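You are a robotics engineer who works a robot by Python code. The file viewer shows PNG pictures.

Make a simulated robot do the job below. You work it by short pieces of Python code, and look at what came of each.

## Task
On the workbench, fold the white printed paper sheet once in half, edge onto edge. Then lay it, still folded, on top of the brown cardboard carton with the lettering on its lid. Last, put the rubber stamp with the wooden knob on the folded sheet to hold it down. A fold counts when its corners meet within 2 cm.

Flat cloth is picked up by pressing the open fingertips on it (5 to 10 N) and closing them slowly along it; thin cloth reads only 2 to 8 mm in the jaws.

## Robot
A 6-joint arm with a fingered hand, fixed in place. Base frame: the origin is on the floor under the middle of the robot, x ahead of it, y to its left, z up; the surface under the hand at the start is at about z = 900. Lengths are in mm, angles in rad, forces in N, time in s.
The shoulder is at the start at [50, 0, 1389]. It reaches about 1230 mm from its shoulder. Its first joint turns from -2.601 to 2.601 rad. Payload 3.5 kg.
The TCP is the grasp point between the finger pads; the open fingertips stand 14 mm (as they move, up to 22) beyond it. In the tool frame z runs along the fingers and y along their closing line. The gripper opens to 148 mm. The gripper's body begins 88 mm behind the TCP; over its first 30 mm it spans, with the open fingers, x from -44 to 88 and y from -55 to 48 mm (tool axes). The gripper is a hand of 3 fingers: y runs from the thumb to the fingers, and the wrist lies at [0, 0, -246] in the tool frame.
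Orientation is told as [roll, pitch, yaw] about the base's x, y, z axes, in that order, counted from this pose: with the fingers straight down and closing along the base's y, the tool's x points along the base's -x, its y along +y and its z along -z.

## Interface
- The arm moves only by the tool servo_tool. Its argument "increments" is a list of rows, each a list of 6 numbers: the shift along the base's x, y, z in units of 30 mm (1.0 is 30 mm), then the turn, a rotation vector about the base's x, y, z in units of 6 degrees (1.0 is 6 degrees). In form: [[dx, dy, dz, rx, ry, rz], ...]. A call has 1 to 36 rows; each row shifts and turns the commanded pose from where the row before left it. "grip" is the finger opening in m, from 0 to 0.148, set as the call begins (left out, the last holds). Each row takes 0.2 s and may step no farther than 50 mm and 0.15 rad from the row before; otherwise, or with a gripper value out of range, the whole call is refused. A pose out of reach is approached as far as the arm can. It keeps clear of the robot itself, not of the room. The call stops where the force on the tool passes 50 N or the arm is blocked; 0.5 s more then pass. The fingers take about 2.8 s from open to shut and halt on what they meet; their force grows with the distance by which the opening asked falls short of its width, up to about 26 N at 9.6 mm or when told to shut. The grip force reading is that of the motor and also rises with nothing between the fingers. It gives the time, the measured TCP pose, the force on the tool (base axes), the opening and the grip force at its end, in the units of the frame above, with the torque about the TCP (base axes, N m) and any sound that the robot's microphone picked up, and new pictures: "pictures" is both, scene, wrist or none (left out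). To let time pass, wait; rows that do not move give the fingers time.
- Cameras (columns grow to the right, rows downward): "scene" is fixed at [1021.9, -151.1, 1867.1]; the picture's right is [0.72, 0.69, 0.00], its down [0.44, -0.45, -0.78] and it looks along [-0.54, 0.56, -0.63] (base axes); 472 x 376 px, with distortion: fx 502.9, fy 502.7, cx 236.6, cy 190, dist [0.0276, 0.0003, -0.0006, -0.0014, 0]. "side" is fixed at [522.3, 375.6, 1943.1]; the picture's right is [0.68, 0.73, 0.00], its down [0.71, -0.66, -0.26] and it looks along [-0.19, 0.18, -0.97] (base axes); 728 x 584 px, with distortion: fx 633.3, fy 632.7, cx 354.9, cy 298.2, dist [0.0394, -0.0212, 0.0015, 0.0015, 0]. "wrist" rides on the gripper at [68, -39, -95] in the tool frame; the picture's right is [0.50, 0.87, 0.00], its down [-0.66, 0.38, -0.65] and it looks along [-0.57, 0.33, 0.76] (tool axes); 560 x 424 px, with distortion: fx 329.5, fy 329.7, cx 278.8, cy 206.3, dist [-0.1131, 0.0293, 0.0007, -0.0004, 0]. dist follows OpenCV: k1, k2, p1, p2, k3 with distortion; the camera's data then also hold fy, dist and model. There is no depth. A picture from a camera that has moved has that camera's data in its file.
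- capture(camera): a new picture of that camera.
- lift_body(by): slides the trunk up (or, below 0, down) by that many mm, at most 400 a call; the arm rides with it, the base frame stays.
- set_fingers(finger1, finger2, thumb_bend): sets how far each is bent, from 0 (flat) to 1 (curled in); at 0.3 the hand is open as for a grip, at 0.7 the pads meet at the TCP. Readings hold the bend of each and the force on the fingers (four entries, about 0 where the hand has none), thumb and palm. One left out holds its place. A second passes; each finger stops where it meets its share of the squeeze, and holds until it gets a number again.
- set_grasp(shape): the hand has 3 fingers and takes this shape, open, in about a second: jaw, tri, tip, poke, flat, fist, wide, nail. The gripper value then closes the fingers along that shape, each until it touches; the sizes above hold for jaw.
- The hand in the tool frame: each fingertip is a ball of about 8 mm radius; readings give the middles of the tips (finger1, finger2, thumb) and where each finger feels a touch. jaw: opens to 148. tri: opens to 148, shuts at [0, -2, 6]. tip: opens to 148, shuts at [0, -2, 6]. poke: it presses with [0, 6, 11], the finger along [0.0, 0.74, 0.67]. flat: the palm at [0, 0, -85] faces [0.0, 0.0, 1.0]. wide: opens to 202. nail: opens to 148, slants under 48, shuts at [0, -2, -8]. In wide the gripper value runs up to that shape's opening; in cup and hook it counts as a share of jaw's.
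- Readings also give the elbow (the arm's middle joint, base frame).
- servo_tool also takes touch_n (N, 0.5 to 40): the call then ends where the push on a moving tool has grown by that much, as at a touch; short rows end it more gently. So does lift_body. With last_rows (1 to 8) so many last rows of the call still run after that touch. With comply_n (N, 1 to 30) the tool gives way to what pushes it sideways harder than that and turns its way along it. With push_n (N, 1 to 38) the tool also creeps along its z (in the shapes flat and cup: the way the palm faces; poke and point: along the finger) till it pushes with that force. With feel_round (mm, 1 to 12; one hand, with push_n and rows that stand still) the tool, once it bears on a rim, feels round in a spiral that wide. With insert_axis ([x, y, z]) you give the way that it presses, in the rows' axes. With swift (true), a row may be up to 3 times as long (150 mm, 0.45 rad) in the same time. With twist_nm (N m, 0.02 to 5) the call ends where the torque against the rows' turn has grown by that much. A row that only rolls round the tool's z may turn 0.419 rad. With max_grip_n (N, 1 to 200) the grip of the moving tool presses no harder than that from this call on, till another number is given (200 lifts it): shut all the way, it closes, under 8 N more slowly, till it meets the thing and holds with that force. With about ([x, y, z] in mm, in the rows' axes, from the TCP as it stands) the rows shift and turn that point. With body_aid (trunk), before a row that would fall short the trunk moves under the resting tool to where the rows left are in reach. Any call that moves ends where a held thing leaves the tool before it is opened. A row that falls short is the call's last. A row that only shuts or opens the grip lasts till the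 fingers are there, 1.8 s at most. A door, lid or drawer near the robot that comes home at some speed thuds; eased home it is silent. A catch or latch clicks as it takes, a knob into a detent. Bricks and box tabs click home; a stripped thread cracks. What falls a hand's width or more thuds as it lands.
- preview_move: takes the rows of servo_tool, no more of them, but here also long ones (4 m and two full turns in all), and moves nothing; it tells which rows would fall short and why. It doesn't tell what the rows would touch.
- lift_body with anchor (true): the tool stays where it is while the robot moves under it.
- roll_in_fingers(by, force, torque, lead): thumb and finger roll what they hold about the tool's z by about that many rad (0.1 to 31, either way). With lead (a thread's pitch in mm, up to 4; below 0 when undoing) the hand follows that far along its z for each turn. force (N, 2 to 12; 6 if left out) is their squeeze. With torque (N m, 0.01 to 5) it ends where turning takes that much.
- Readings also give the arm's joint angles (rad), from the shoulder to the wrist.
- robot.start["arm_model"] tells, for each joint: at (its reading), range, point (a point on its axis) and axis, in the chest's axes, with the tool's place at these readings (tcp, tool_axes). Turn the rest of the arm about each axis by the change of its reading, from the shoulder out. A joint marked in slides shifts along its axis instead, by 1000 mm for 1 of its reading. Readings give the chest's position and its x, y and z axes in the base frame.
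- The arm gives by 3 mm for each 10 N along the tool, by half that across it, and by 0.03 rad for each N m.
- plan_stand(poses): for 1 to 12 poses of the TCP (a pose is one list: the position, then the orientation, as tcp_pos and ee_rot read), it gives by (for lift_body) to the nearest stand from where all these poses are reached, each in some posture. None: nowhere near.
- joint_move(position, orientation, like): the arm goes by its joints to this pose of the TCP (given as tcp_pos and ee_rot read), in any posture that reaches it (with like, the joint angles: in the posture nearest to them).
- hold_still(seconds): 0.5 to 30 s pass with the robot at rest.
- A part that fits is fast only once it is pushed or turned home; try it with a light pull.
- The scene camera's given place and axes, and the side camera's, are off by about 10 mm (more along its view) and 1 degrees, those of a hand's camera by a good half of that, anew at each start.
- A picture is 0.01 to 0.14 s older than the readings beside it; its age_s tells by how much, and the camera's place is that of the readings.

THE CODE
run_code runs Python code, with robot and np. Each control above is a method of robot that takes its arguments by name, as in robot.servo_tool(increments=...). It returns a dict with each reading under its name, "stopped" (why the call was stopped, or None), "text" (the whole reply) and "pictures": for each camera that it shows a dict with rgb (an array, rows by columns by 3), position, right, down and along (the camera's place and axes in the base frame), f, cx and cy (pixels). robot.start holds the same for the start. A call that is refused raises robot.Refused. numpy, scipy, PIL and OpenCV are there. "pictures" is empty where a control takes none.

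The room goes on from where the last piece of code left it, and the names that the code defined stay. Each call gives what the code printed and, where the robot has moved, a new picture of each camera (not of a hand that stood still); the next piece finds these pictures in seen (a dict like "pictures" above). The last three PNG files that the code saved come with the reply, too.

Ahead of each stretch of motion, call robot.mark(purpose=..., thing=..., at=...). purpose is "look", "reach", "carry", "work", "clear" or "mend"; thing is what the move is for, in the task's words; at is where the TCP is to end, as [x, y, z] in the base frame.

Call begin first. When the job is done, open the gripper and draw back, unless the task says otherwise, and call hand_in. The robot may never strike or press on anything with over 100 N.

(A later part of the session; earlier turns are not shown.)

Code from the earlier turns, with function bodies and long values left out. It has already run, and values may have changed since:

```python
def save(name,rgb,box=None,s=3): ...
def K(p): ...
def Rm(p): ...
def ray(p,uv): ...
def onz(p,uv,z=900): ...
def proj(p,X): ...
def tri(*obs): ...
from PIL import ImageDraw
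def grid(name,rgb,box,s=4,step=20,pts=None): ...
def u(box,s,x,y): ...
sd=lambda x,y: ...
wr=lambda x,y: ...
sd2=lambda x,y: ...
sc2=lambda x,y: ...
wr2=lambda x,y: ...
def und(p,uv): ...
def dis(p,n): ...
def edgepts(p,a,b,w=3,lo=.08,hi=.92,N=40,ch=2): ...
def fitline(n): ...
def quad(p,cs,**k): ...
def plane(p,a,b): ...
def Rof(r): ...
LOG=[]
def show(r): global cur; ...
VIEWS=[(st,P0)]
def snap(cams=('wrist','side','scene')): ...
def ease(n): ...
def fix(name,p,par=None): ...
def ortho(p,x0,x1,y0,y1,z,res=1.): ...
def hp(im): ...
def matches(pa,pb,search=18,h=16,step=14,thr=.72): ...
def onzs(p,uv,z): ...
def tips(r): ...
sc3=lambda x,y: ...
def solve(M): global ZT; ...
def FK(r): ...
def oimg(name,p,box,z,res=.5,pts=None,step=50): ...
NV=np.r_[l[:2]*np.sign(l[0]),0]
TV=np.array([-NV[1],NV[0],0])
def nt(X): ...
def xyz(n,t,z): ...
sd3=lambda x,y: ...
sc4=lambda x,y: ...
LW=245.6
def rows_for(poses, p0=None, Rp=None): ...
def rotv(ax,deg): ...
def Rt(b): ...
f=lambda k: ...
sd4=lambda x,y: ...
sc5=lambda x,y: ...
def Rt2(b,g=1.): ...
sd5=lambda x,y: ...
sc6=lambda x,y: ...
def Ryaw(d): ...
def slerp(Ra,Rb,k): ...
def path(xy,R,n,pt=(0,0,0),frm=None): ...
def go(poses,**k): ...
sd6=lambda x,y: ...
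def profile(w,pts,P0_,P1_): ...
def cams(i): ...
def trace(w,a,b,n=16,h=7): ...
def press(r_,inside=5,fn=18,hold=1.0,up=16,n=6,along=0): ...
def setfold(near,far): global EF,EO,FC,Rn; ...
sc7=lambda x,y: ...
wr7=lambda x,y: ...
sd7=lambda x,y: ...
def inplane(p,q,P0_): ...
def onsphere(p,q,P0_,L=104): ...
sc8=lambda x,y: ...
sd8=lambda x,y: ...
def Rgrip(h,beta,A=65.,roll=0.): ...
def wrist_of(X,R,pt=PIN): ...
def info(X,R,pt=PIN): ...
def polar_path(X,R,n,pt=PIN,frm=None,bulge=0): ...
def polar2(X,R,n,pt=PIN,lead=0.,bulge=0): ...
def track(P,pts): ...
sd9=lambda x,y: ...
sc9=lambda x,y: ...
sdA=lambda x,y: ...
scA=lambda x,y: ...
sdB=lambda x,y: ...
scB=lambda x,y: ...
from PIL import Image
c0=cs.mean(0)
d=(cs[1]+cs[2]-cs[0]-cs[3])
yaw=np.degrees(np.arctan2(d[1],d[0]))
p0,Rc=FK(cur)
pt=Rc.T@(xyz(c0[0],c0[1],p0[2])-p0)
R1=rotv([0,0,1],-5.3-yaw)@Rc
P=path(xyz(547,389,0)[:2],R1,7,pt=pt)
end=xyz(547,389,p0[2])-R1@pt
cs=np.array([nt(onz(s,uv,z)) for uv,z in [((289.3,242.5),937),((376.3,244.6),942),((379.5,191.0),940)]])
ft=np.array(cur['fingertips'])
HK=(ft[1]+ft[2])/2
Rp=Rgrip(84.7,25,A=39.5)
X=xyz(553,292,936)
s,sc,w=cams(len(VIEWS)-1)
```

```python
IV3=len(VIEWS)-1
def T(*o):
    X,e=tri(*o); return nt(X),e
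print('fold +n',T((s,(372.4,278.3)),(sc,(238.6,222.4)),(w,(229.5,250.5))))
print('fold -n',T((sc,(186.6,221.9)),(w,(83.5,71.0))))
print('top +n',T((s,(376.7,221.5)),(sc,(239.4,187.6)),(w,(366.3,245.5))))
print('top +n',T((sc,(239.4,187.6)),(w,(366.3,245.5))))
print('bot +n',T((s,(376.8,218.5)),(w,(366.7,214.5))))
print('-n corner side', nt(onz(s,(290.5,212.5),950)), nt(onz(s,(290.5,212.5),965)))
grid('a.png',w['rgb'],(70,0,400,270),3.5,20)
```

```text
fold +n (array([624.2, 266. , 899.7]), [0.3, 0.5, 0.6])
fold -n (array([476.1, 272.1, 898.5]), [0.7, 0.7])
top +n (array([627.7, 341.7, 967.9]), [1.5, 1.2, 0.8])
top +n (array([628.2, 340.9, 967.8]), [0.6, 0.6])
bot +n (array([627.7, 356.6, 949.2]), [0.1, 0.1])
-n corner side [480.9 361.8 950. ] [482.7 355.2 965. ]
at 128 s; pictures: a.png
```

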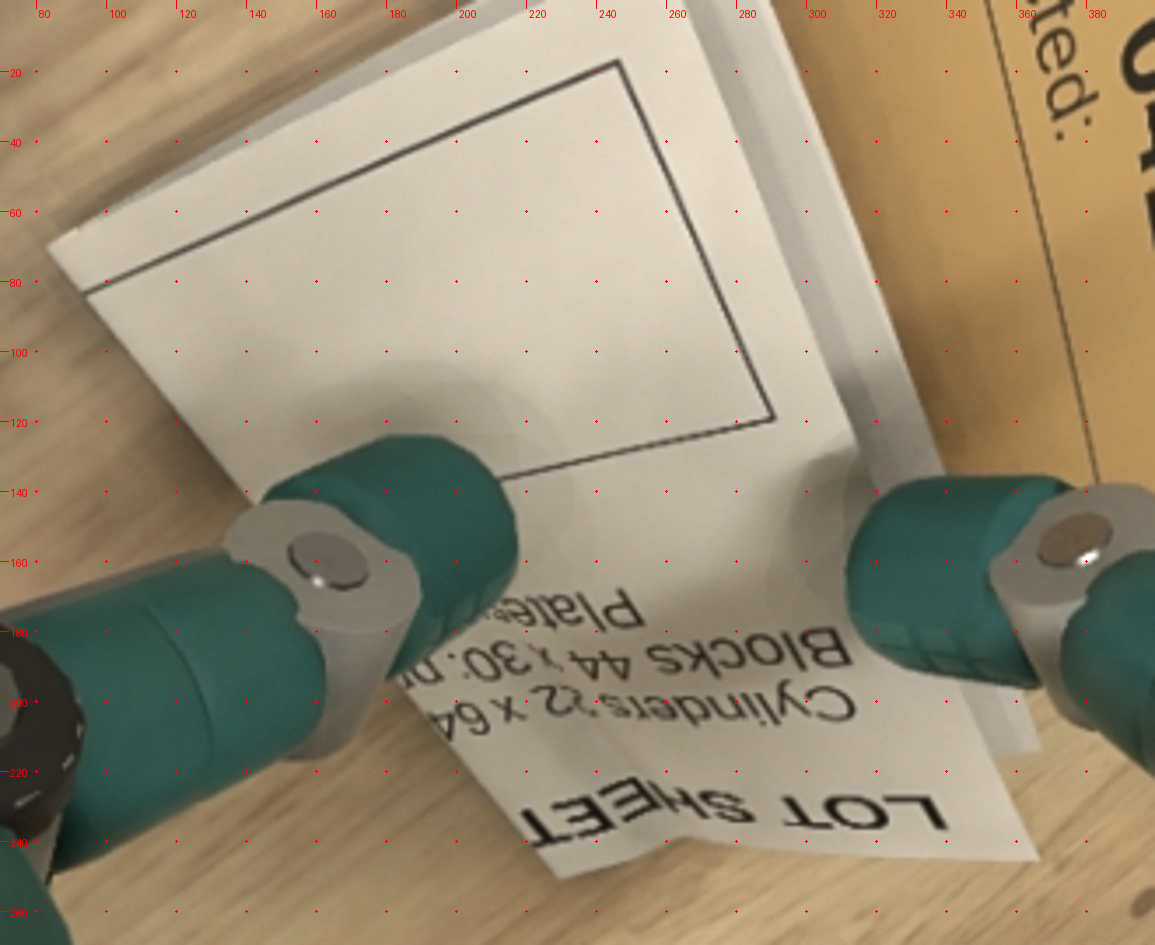

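```python
for r in LOG:
    if r['t']>40:
        p,R=FK(r); tilt=np.degrees(np.arccos(-R[2,2])); h=np.degrees(np.arctan2(R[:,2]@TV,R[:,2]@NV))
        print(r['t'],nt(p),'tilt %.0f h %.0f'%(tilt,h),r.get('bend'),r['opening'],r['grip_force'],r['ft_force'],(r['stopped'] or '')[:25])
print([(i,v[0]['t']) for i,v in enumerate(VIEWS)])
```

```text
41.6 [556.  112.  955.5] tilt 0 h 0 [0.54, 0.54, 0.54] 58.3 0.1 [-0.2, 0.6, 0.8] 
44.8 [555.1 111.4 954.4] tilt 4 h -110 [0.43, 0.44, 0.44] 96.7 0.1 [-0.2, -0.7, -0.4] 
45.3 [557.2 117.6 954.7] tilt 4 h -110 [0.43, 0.44, 0.44] 96.7 0.0 [-0.8, 0.9, 0.6] 
46.3 [557.1 117.2 926.4] tilt 4 h -110 [0.43, 0.44, 0.44] 96.7 0.2 [-0.7, 1.0, 0.0] 
48.0 [556.4 116.8 916.6] tilt 3 h -109 [0.44, 0.44, 0.44] 97.4 0.0 [-0.4, -1.1, 13.9] the force on the tool cha
49.0 [556.7 118.1 946.7] tilt 3 h -113 [0.44, 0.44, 0.44] 97.5 0.0 [-0.4, 0.0, 0.2] 
50.7 [559.  128.6 946.4] tilt 4 h -108 [0.6, 0.6, 0.59] 41.2 0.1 [0.8, -0.7, -0.2] 
51.6 [559.3 129.2 922.4] tilt 4 h -108 [0.59, 0.59, 0.59] 41.9 0.2 [-0.9, 0.0, 0.6] 
53.0 [559.7 130.2 915.6] tilt 4 h -106 [0.59, 0.59, 0.59] 42.8 0.0 [0.0, 1.1, 20.9] the force on the tool cha
54.0 [559.1 130.2 915.9] tilt 4 h -108 [0.59, 0.59, 0.59] 41.8 0.1 [0.8, 0.2, 31.7] 
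55.0 [559.3 130.5 930.8] tilt 4 h -106 [0.58, 0.58, 0.59] 40.6 0.1 [0.6, -0.1, 0.3] 
57.3 [557.1 111.3 930.3] tilt 4 h -107 [0.34, 0.34, 0.34] 135.4 0.0 [-0.4, -1.3, -0.2] 
58.7 [556.5 109.8 917.9] tilt 4 h -107 [0.34, 0.34, 0.34] 135.4 0.0 [-0.2, -0.4, 1.0] 
59.3 [556.5 109.8 918. ] tilt 4 h -107 [0.34, 0.34, 0.34] 135.4 0.0 [0.2, -0.4, -0.1] 
60.2 [557.7 110.6 933.3] tilt 4 h -107 [0.34, 0.34, 0.34] 135.4 0.0 [-0.9, 0.1, 0.0] 
62.2 [555.4 111.2 915.2] tilt 3 h -105 [0.34, 0.34, 0.34] 134.2 0.0 [0.8, -0.2, 4.2] the force on the tool cha
62.8 [555.8 111.2 915.4] tilt 3 h -104 [0.34, 0.34, 0.34] 134.5 0.1 [0.3, -0.4, 7.8] 
63.5 [556.2 109.3 914.8] tilt 3 h -106 [0.34, 0.33, 0.34] 133.8 0.1 [0.8, -1.6, 13.3] 
64.3 [556.5 110.8 936. ] tilt 4 h -105 [0.34, 0.34, 0.34] 134.2 0.1 [0.3, 0.0, 0.2] 
65.4 [556.3 111.1 955.4] tilt 4 h -105 [0.34, 0.34, 0.34] 134.2 0.1 [0.2, -0.3, 0.5] 
68.0 [616.7 162.8 953.8] tilt 0 h 49 [0.68, 0.68, 0.63] 24.7 0.1 [1.2, 1.1, -0.2] 
69.0 [615.8 161.9 923.8] tilt 0 h 49 [0.64, 0.64, 0.63] 24.7 0.1 [-0.4, -0.2, -0.1] 
70.5 [617.6 161.2 915.6] tilt 0 h 19 [0.64, 0.64, 0.63] 24.5 0.0 [-0.1, 0.4, 13.0] the force on the tool cha
72.0 [617.5 161.6 915.8] tilt 0 h 61 [0.64, 0.64, 0.63] 24.0 0.0 [0.1, 0.5, 15.5] 
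72.9 [616.4 162.1 961. ] tilt 0 h 49 [0.64, 0.64, 0.64] 23.5 0.1 [-0.6, -0.1, -0.4] 
75.0 [591.5 192.3 960. ] tilt 2 h -102 [0.5, 0.5, 0.5] 73.5 0.0 [0.1, -0.8, -1.0] 
76.0 [591.6 191.4 926.3] tilt 2 h -102 [0.5, 0.5, 0.5] 73.5 0.1 [0.3, 0.8, -0.2] 
77.5 [591.7 192.2 914.9] tilt 2 h -102 [0.51, 0.5, 0.5] 73.6 0.0 [-0.8, 0.9, 8.4] the force on the tool cha
78.0 [591.7 192.4 915. ] tilt 2 h -102 [0.51, 0.5, 0.5] 73.4 0.0 [0.3, -0.1, 10.6] 
82.5 [462.1 224.4 915.8] tilt 1 h 159 [0.5, 0.5, 0.5] 73.4 0.0 [2.3, 1.8, 14.9] 
84.4 [453.3 224.4 918.3] tilt 8 h -0 [0.57, 0.57, 0.54] 57.0 2.7 [0.4, 0.6, 0.4] 
85.5 [452.6 223.2 915.6] tilt 8 h 0 [0.56, 0.56, 0.56] 52.1 1.1 [-1.0, -0.9, 0.6] the force on the tool cha
86.4 [453.2 223.3 915.5] tilt 8 h 0 [0.55, 0.55, 0.55] 45.8 0.1 [-0.7, 0.3, 0.4] 
87.3 [443.2 224.8 915.8] tilt 8 h 0 [0.55, 0.55, 0.55] 45.8 0.1 [0.9, 0.1, -0.2] 
88.2 [444.  224.6 917. ] tilt 12 h -0 [0.55, 0.55, 0.55] 45.8 0.0 [0.4, 0.0, 0.1] 
89.4 [443.4 223.9 912.2] tilt 12 h -0 [0.55, 0.55, 0.55] 46.7 2.0 [-0.9, -1.2, 5.2] the force on the tool cha
90.4 [443.5 224.2 911.9] tilt 12 h -0 [0.55, 0.55, 0.55] 46.7 0.1 [-0.6, -1.7, 0.7] 
91.6 [443.3 224.6 946.3] tilt 12 h -0 [0.55, 0.55, 0.55] 45.6 0.1 [0.6, -1.0, 0.8] the held thing left the t
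96.1 [ 369.8  275.2 1101.7] tilt 70 h -39 [0.55, 0.55, 0.55] 45.6 0.0 [0.3, -0.6, 0.3] 
97.0 [ 369.7  275.6 1101.8] tilt 70 h -39 [0.54, 0.42, 0.56] 45.1 0.1 [0.0, 0.9, 0.1] 
99.1 [368.8 276.4 963.3] tilt 70 h -39 [0.54, 0.42, 0.56] 45.2 0.0 [-0.4, -0.7, 0.1] 
100.3 [371.3 275.4 905.8] tilt 70 h -39 [0.54, 0.42, 0.56] 45.2 0.1 [0.7, -0.2, -0.2] 
102.5 [404.5 245.8 905.2] tilt 70 h -39 [0.54, 0.42, 0.56] 45.2 0.1 [-0.7, 0.1, 0.1] 
103.8 [404.2 246.1 905.3] tilt 70 h -39 [0.7, 0.42, 0.7] 1.0 0.0 [0.6, -0.1, 0.4] 
104.7 [404.2 246.1 905.3] tilt 70 h -39 [0.7, 0.42, 0.7] 0.6 0.1 [0.1, 0.4, -0.1] 
105.6 [404.3 247.4 950.4] tilt 70 h -39 [0.7, 0.42, 0.7] 0.6 0.1 [0.6, -0.1, -0.3] 
107.5 [ 404.1  246.2 1085.1] tilt 70 h -39 [0.7, 0.42, 0.7] 0.6 0.1 [0.8, -0.5, -0.6] 
112.1 [ 551.   320.  1018.4] tilt 52 h 41 [0.7, 0.42, 0.7] 0.7 0.0 [0.3, 1.1, 0.2] 
113.4 [550.3 318.8 953.3] tilt 52 h 41 [0.7, 0.42, 0.7] 0.7 0.1 [0.7, 0.2, -0.4] 
114.3 [550.4 318.9 953.2] tilt 52 h 41 [0.62, 0.42, 0.56] 34.0 0.0 [-0.3, 0.7, -0.2] 
115.5 [575.4 289.2 952.2] tilt 52 h 30 [0.62, 0.42, 0.56] 34.4 0.0 [0.7, -0.2, 0.8] 
117.2 [ 576.4  289.8 1075.1] tilt 52 h 30 [0.62, 0.42, 0.56] 34.4 0.0 [-0.6, 0.6, -0.3] 
119.8 [539.7 369.9 978.5] tilt 0 h -88 [0.62, 0.42, 0.56] 34.4 0.0 [0.0, -0.3, 0.5] 
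121.9 [540.3 371.6 954.1] tilt 0 h -54 [0.62, 0.42, 0.56] 34.4 0.0 [-0.8, 0.2, 0.1] 
124.2 [530.  403.1 954.1] tilt 0 h 49 [0.62, 0.42, 0.56] 34.4 0.1 [0.8, 1.0, 0.6] 
125.4 [531.3 402.4 972.8] tilt 0 h 49 [0.62, 0.42, 0.56] 34.4 0.1 [0.6, 0.1, -0.1] the held thing left the t
127.4 [538.9 309.5 997.3] tilt 25 h 84 [0.62, 0.42, 0.56] 34.4 0.0 [-0.7, 0.0, 0.2] 
[(0, 0.0), (1, 1.9), (2, 5.6), (3, 8.2), (4, 9.8), (5, 13.6), (6, 15.5), (7, 16.8), (8, 20.0), (9, 25.7), (10, 26.8), (11, 30.6), (12, 31.6), (13, 34.8), (14, 35.6), (15, 38.0), (16, 39.5), (17, 39.5), (18, 41.6), (19, 44.8), (20, 48.0), (21, 49.0), (22, 54.0), (23, 55.0), (24, 59.3), (25, 60.2), (26, 62.8), (27, 64.3), (28, 64.3), (29, 70.5), (30, 72.9), (31, 72.9), (32, 78.0), (33, 82.5), (34, 85.5), (35, 87.3), (36, 89.4), (37, 91.6), (38, 91.6), (39, 99.1), (40, 102.5), (41, 103.8), (42, 105.6), (43, 112.1), (44, 112.1), (45, 113.4), (46, 114.3), (47, 115.5), (48, 117.2), (49, 117.2), (50, 121.9), (51, 124.2), (52, 127.4)]
at 128 s; pictures: none, as the robot has not moved
```

```python
def mont(name,idx,cam,box=None,s=1,cols=3):
    ims=[]
    for i in idx:
        im=Image.fromarray(VIEWS[i][1][cam]['rgb'])
        if box: im=im.crop(box)
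        im=im.resize((int(im.width*s),int(im.height*s)),Image.BICUBIC); ImageDraw.Draw(im).text((4,4),str(i),fill=(255,0,0)); ims.append(im)
    W,H=ims[0].size; M=Image.new('RGB',(W*cols,H*((len(ims)+cols-1)//cols)))
    for k,im in enumerate(ims): M.paste(im,(W*(k%cols),H*(k//cols)))
    M.save(name)
mont('a.png',[32,33,40,41,42,43,45,46,47],'wrist')
mont('b.png',[32,33,40,41,42,43,45,46,47],'scene',(110,130,270,290),3)
```

```text
at 128 s; pictures: a.png, b.png
```

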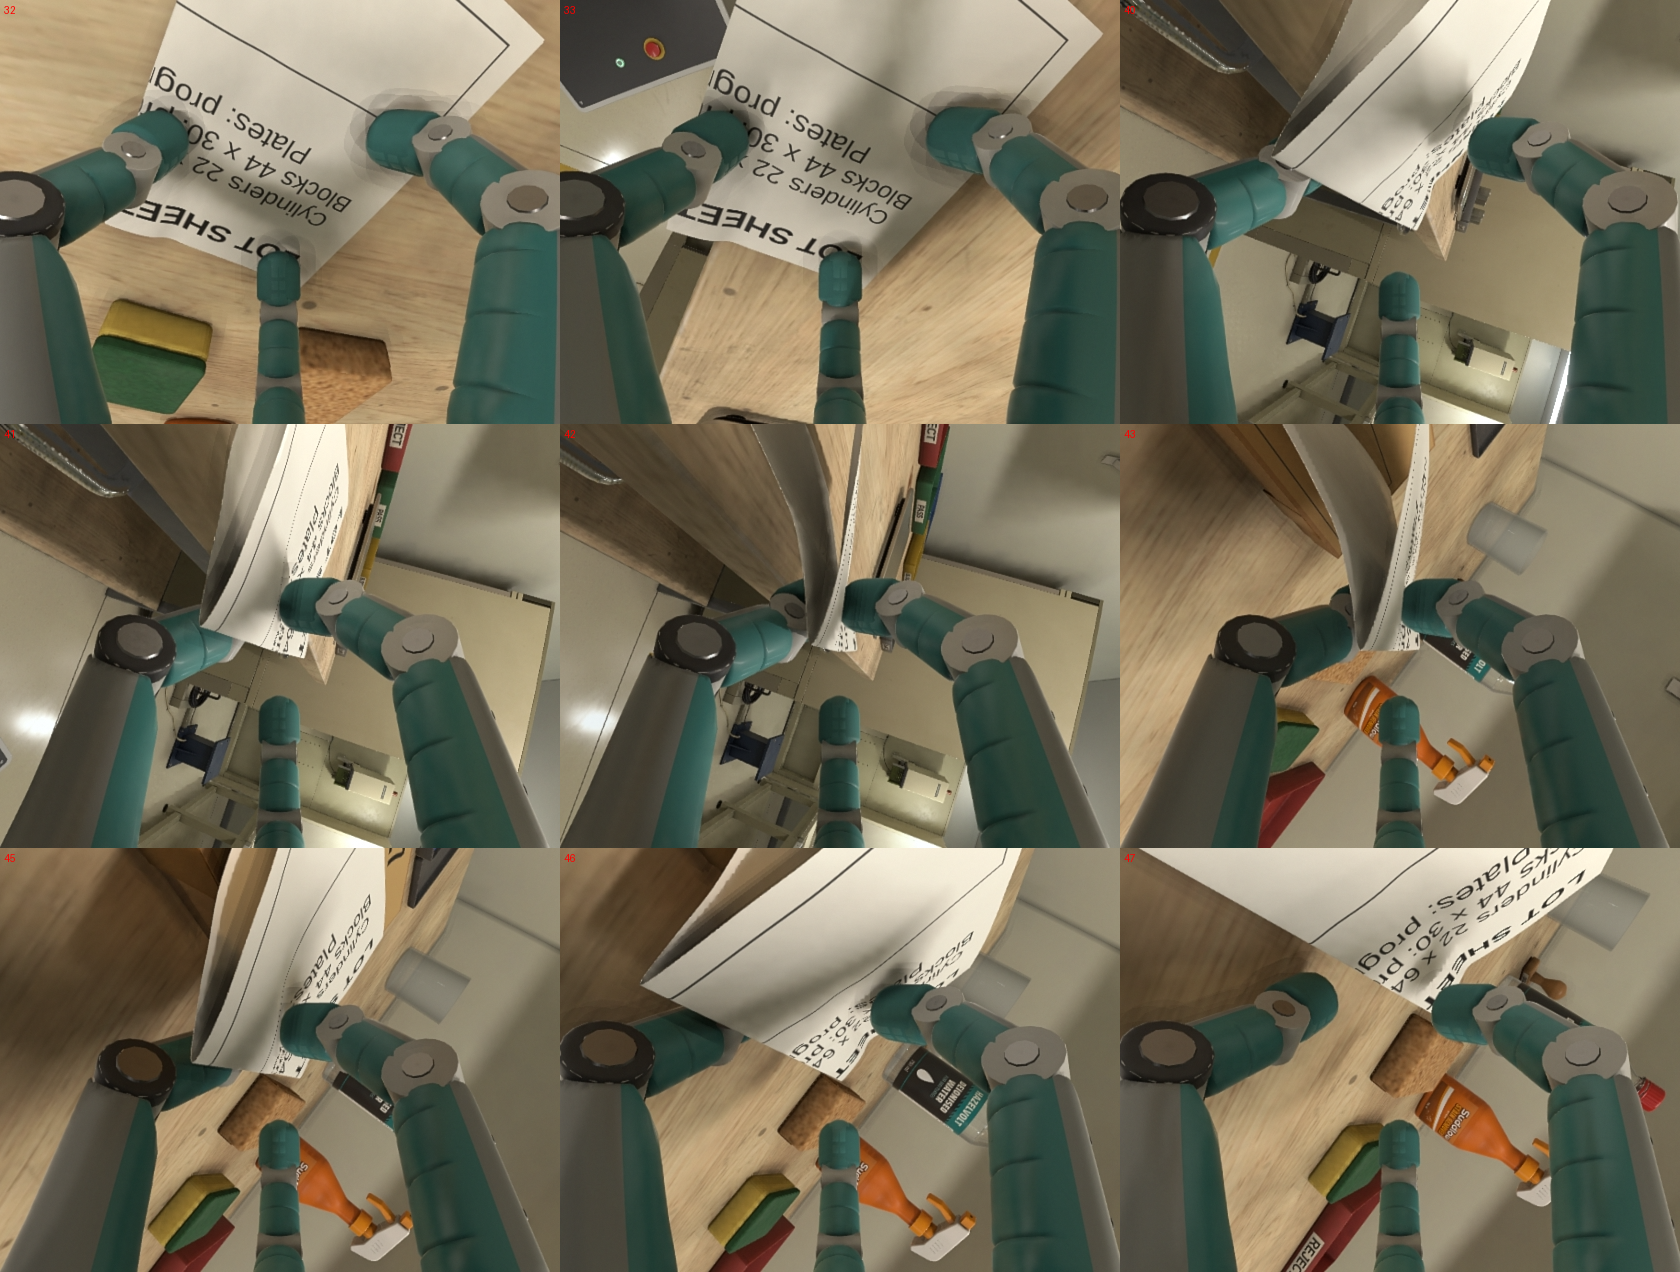

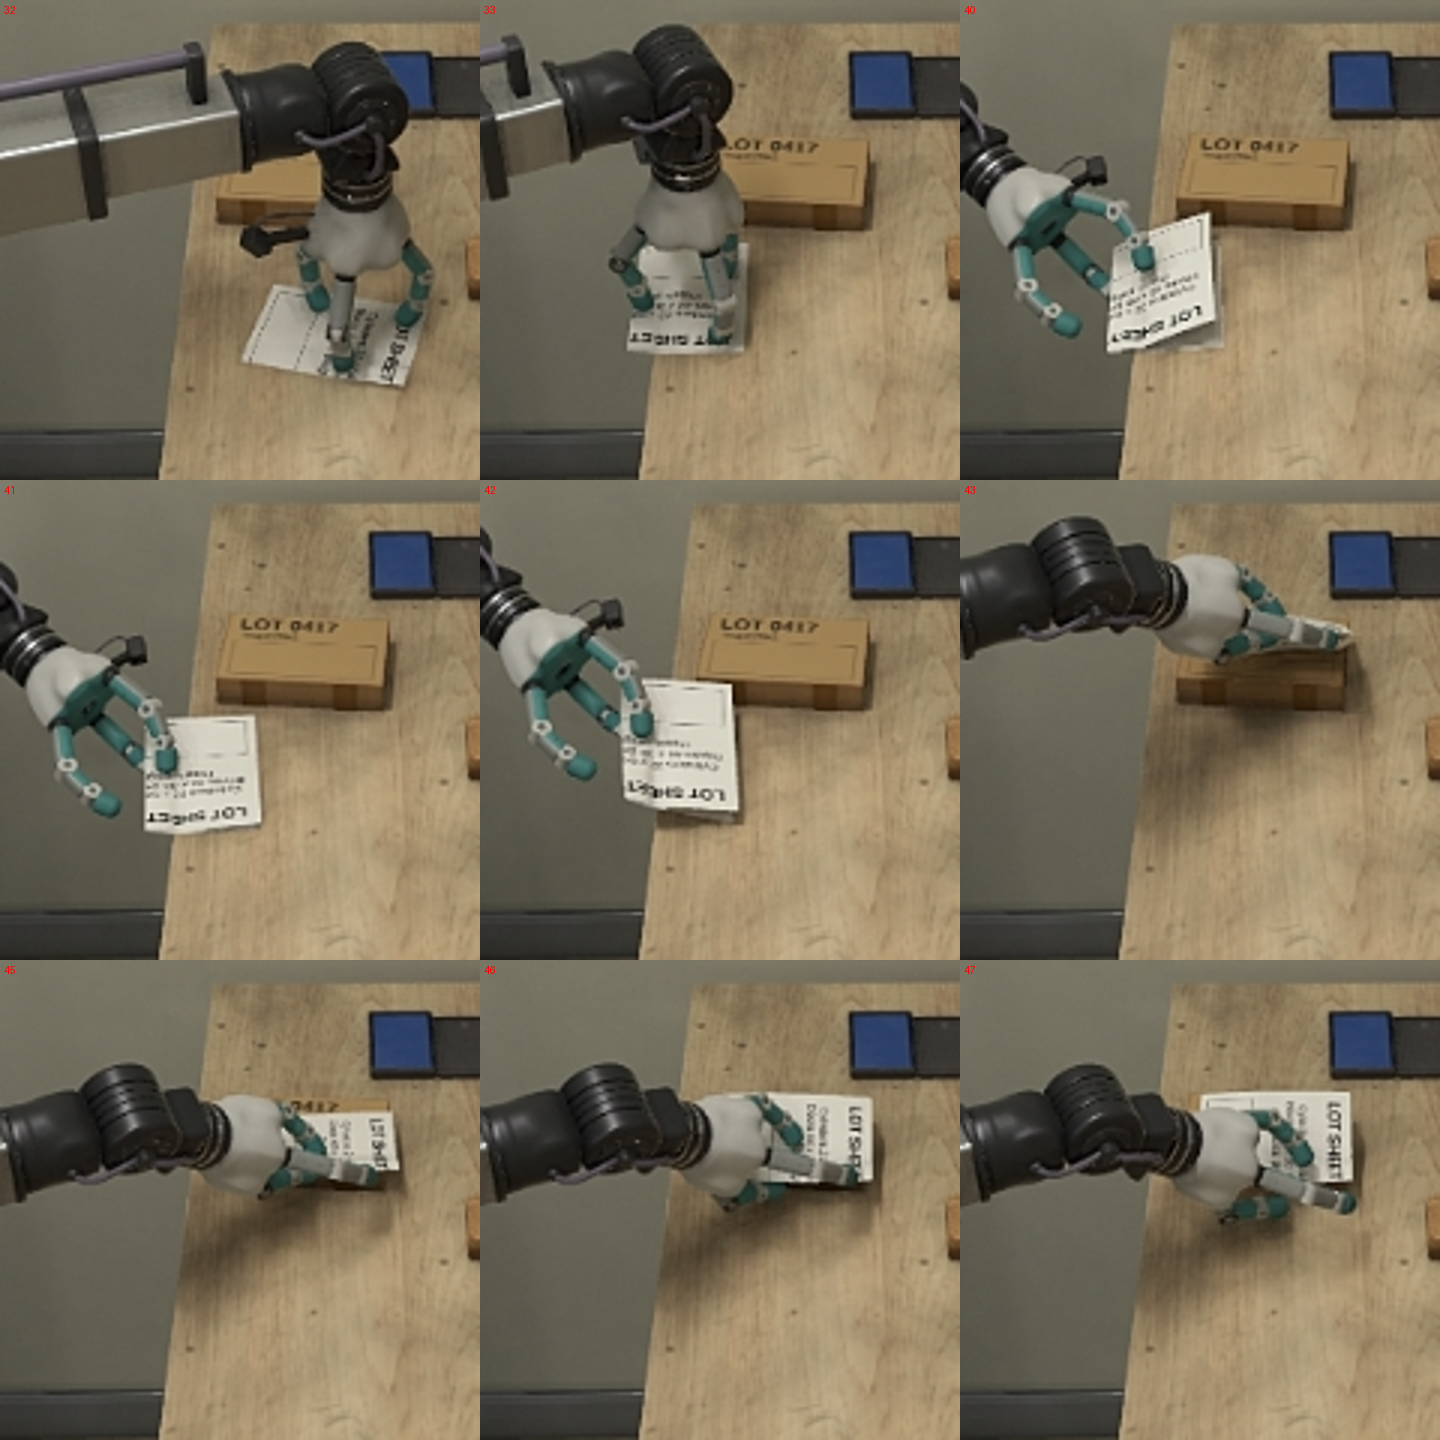

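```python
grid('a.png',sc['rgb'],(178,170,246,230),14,10)
grid('b.png',w['rgb'],(230,0,390,260),4,20)
def plane(p,a,b):
    o,d1=ray(p,a);_,d2=ray(p,b);n=np.cross(d1,d2);return o,n/np.linalg.norm(n)
def hit(p,uv,pl):
    o,d=ray(p,uv); return o+d*((pl[0]-o)@pl[1])/(d@pl[1])
pl=plane(sc,(197,186.3),(239.4,187.6))
for uv in [(265.5,0),(288,60),(313,122),(351,212),(366.3,245.5)]:
    print('top edge',nt(hit(w,uv,pl)))
pl2=plane(s,(290.5,212.5),(376.8,218.5))
for uv in [(289,0),(315,72),(339,135),(366.7,214.5)]:
    print('bottom edge',nt(hit(w,uv,pl2)))
# camera vs FK check on the visible fingertips
Tp=tips(cur)
print(nt(Tp)); print(proj(sc,Tp), proj(s,Tp), proj(w,Tp))
```

```text
top edge [485.6 347.  969.1]
top edge [507.7 344.6 969.9]
top edge [536.3 342.9 969.9]
top edge [596.8 341.5 968.1]
top edge [631.2 342.  966.1]
bottom edge [ 427.9  213.3 1296.8]
bottom edge [746.4 578.2 428.7]
bottom edge [801.4 501.2 601.4]
bottom edge [599.2 346.9 974.3]
[[ 537.7  333.  1001.4]
 [ 593.2  287.7  983.1]
 [ 511.2  295.6  982.9]]
[[207.6 180.1]
 [227.5 195.1]
 [197.9 193.6]] [[321.7 217.2]
 [355.1 248.9]
 [304.7 242.6]] [[335.1 164.9]
 [280.3 286.5]
 [194.4 152.7]]
at 128 s; pictures: a.png, b.png
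```

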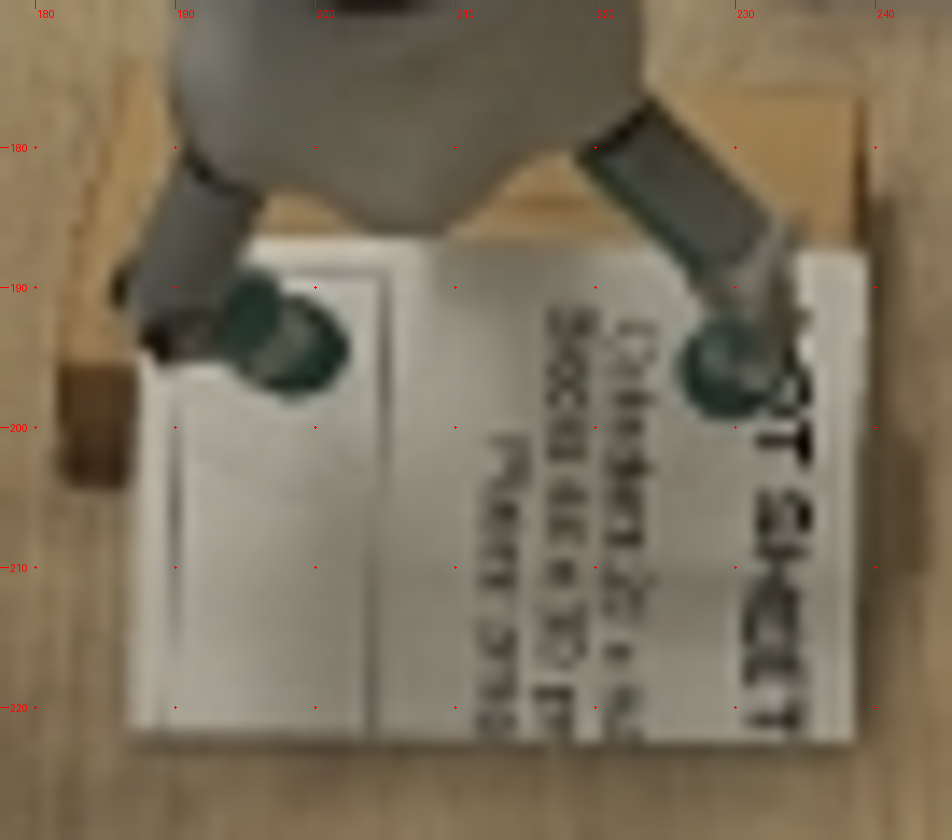

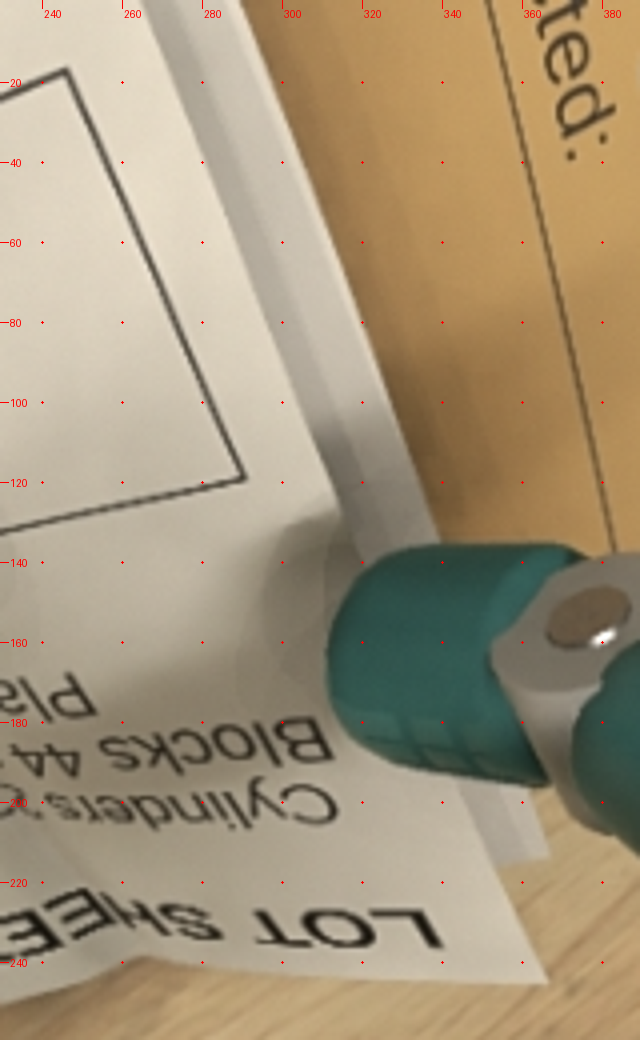

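```python
robot.mark(purpose='mend',thing='folded paper sheet',at=[float(v) for v in xyz(543,248,957)])
show(robot.set_fingers(finger1=0.311,finger2=0.462,thumb_bend=0.462))
ft=np.array(cur['fingertips']); F1=ft[0]; print(np.hypot(ft[:,0],ft[:,1]))
Ra=Rgrip(87,25,A=30)
go(path(xyz(552,318,0)[:2],Ra,6,pt=F1))
print(nt(tips(cur)))
Re=Rgrip(86,11,A=30)
zw_goal=947.0-(Re@(F1+np.array([0,0,LW])))[2]
p,R=FK(cur); zw=p[2]-LW*R[2,2]; print(zw,zw_goal)
show(robot.lift_body(by=float(zw_goal-zw)))
print(nt(tips(cur)))
snap(); s,sc,w=cams(len(VIEWS)-1)
grid('a.png',s['rgb'],(260,160,410,320),6,20,pts=proj(s,tips(cur)))
grid('b.png',sc['rgb'],(170,160,260,250),10,10,pts=proj(sc,tips(cur)))
Image.fromarray(w['rgb']).resize((1120,848),Image.LANCZOS).save('c.png')
```

```text
{'stopped': None, 't': 129.0, 'tcp_pos': [219.7, 597.7, 997.2], 'ee_rot': [0.288, 0.334, -0.156], 'ft_force': [0.4, -0.1, 0.0], 'mean force': [0.03, 0.03, -0.07], 'ft_torque': [0.01, 0.02, 0.01], 'opening': 94.6, 'grip_force': 0.1, 'bend': [0.35, 0.46, 0.46], 'finger forces': [0.1, 0.0, 0.0, 0.0, 0.0, 0.0], 'fingertips': [[64.0, 37.1, 7.8], [-45.3, 26.4, 5.8], [-0.4, -52.0, 6.2]], 'joint angles': [-1.143, 0.0, 0.063, 0.063, 0.396, -1.381, -0.262], 'chest position': [-0.1, 0.8, 1219.7]}
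[74.  52.4 52. ]
{'stopped': None, 't': 131.0, 'tcp_pos': [269.0, 560.1, 996.4], 'ee_rot': [0.229, 0.374, -0.279], 'ft_force': [-0.2, 0.4, -1.1], 'ft_torque': [0.01, 0.0, 0.01], 'opening': 99.6, 'grip_force': 0.1, 'bend': [0.31, 0.46, 0.44], 'finger forces': [0.0, 0.0, 0.0, 0.1, 0.0, 0.0], 'fingertips': [[69.0, 40.0, 5.8], [-45.3, 26.4, 5.8], [-0.4, -52.0, 6.2]], 'joint angles': [-1.033, 0.0, 0.061, 0.061, 0.417, -1.442, -0.243], "joints allow a turn about the tool's z of": [3.142, -2.618], 'chest position': [-0.1, 0.8, 1219.7]}
[[ 551.6  322.6 1024.8]
 [ 592.3  224.7  980.2]
 [ 502.1  228.9  979.6]]
1219.0540686967424 1181.629113436336
{'stopped': None, 't': 132.1, 'tcp_pos': [269.1, 561.4, 958.8], 'ee_rot': [0.229, 0.374, -0.279], 'ft_force': [0.5, 0.1, 1.2], 'ft_torque': [-0.01, 0.02, -0.04], 'opening': 99.6, 'grip_force': 0.1, 'bend': [0.31, 0.46, 0.44], 'finger forces': [0.0, 0.0, 0.0, 0.0, 0.1, 0.0], 'fingertips': [[69.0, 40.0, 5.8], [-45.3, 26.4, 5.8], [-0.4, -52.0, 6.2]], 'joint angles': [-1.033, 0.0, 0.061, 0.061, 0.417, -1.442, -0.243], 'chest position': [-0.2, 0.1, 1180.7]}
[[552.6 323.5 987.2]
 [593.3 225.5 942.6]
 [503.1 229.8 942. ]]
at 132 s; pictures: scene, wrist, side, a.png, b.png, c.png
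```

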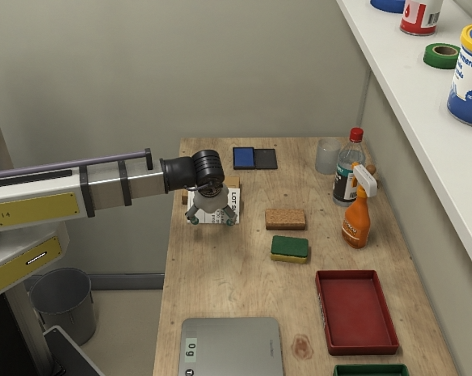

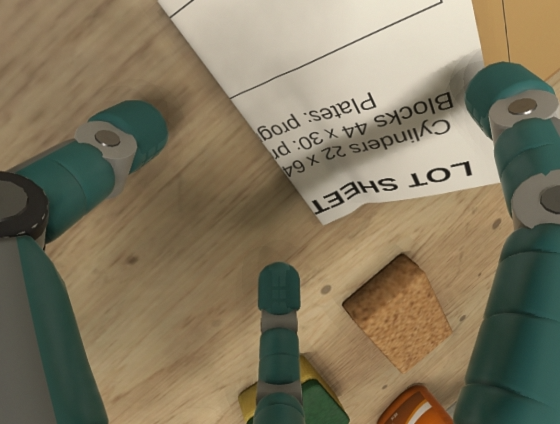

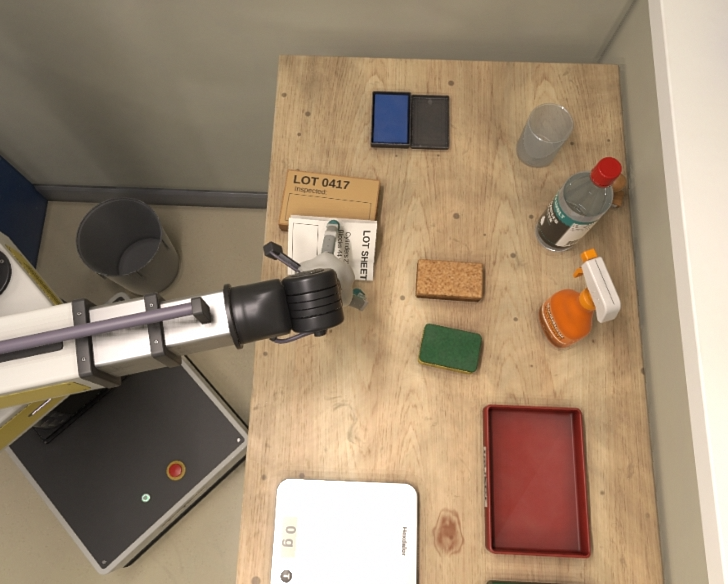

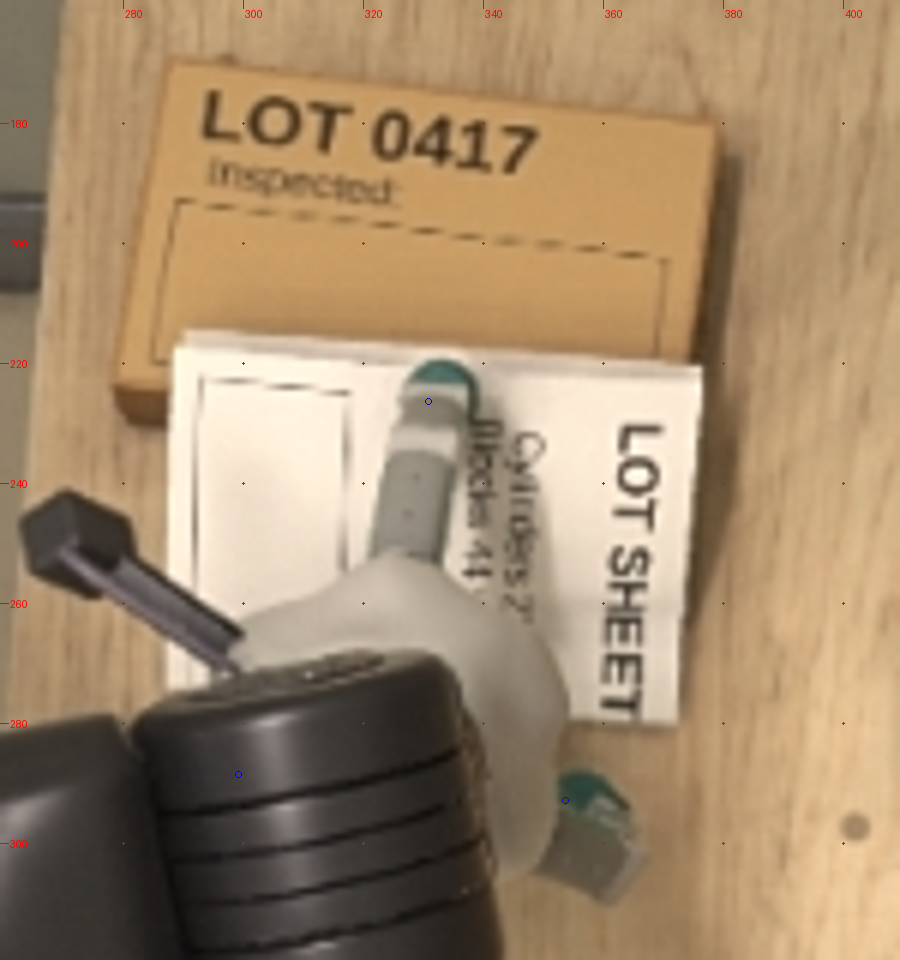

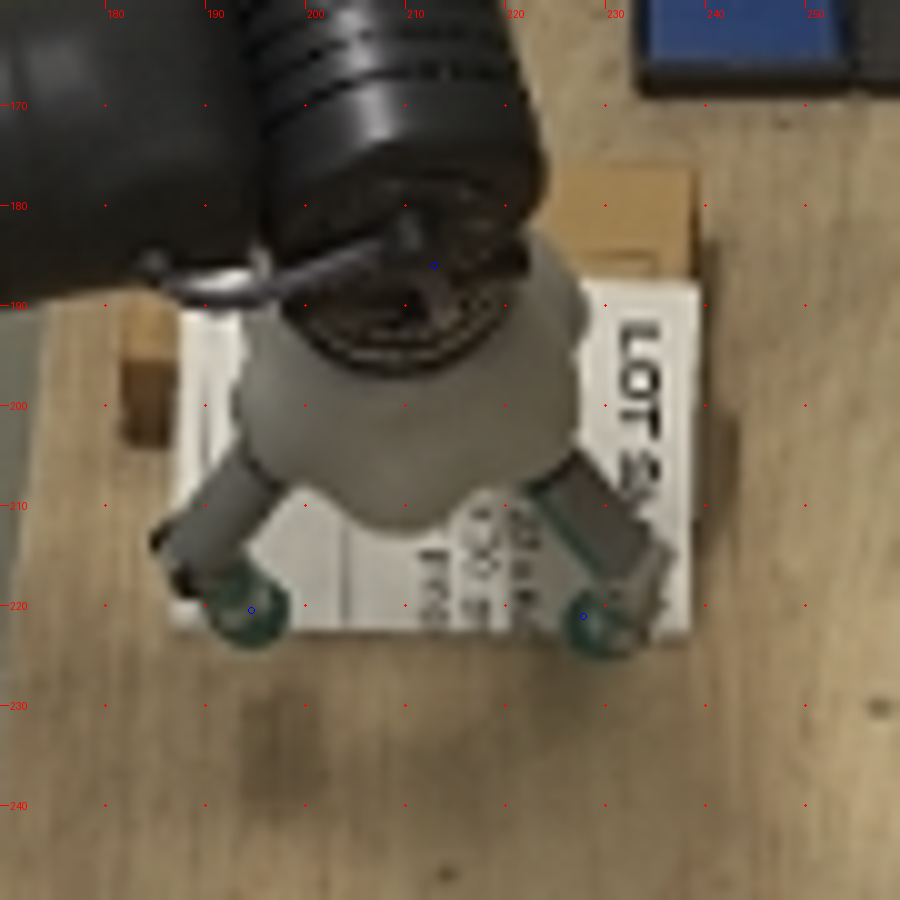

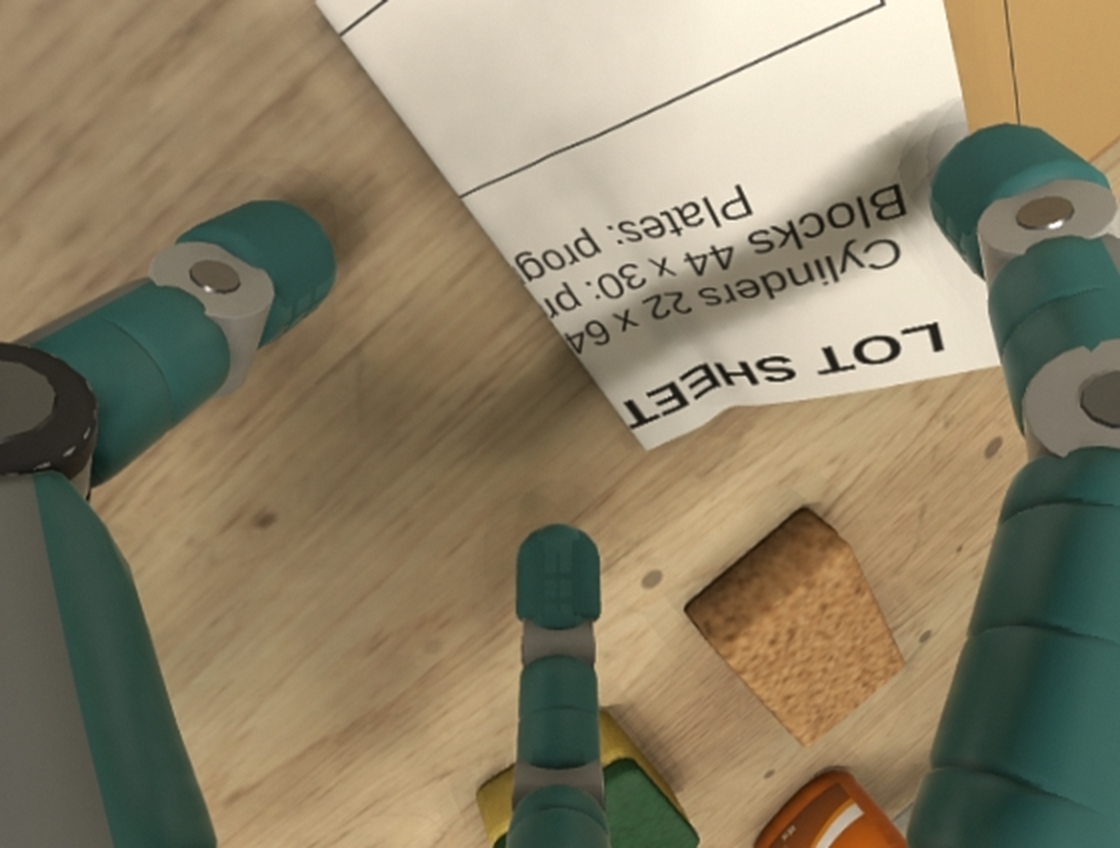

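```python
from scipy.optimize import brentq
ft=np.array(cur['fingertips']); F1=ft[0]
p,R=FK(cur); zw=p[2]-LW*R[2,2]
def Rz(z,h): 
    b=brentq(lambda b: zw+(Rgrip(h,b,A=30)@(F1+[0,0,LW]))[2]-z,0,40); return Rgrip(h,b,A=30),b
P=[]
for t_,z_ in [(322.5,981),(321.5,973),(321.5,965),(325.5,960),(330,955.5),(334,952),(338.5,949),(343,947.3),(348,946.2),(352,945.5)]:
    R_,b=Rz(z_,87); P.append((xyz(551,t_,0)[:2],F1,R_)); 
print(b, nt(xyz(551,t_,z_)+(ft-F1)@R_.T))
go(P,touch_n=2.0)
print(nt(tips(cur)))
snap(); s,sc,w=cams(len(VIEWS)-1)
grid('a.png',s['rgb'],(260,160,410,320),6,20,pts=proj(s,tips(cur)))
grid('b.png',sc['rgb'],(170,160,260,250),10,10,pts=proj(sc,tips(cur)))
Image.fromarray(w['rgb']).resize((1120,848),Image.LANCZOS).save('c.png')
```

```text
8.938919649455018 [[551.  352.  945.5]
 [590.8 245.3 929.1]
 [500.6 249.7 928.6]]
{'stopped': None, 't': 134.4, 'tcp_pos': [250.8, 575.4, 939.1], 'ee_rot': [0.079, 0.136, -0.324], 'ft_force': [-0.9, 1.1, 0.3], 'ft_torque': [0.0, -0.03, 0.02], 'opening': 99.7, 'grip_force': 0.1, 'bend': [0.31, 0.46, 0.44], 'finger forces': [0.0, 0.0, 0.0, 0.0, 0.0, 0.0], 'fingertips': [[69.0, 40.0, 5.8], [-45.3, 26.4, 5.8], [-0.4, -52.0, 6.2]], 'joint angles': [-1.178, 0.0, 0.077, 0.077, 0.141, -1.501, -0.068], "joints allow a turn about the tool's z of": [2.967, -2.793], 'chest position': [-0.3, 0.2, 1180.9]}
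[[550.1 351.2 945.9]
 [589.6 244.4 929.3]
 [499.4 249.1 928.9]]
at 135 s; pictures: scene, wrist, side, a.png, b.png, c.png
```

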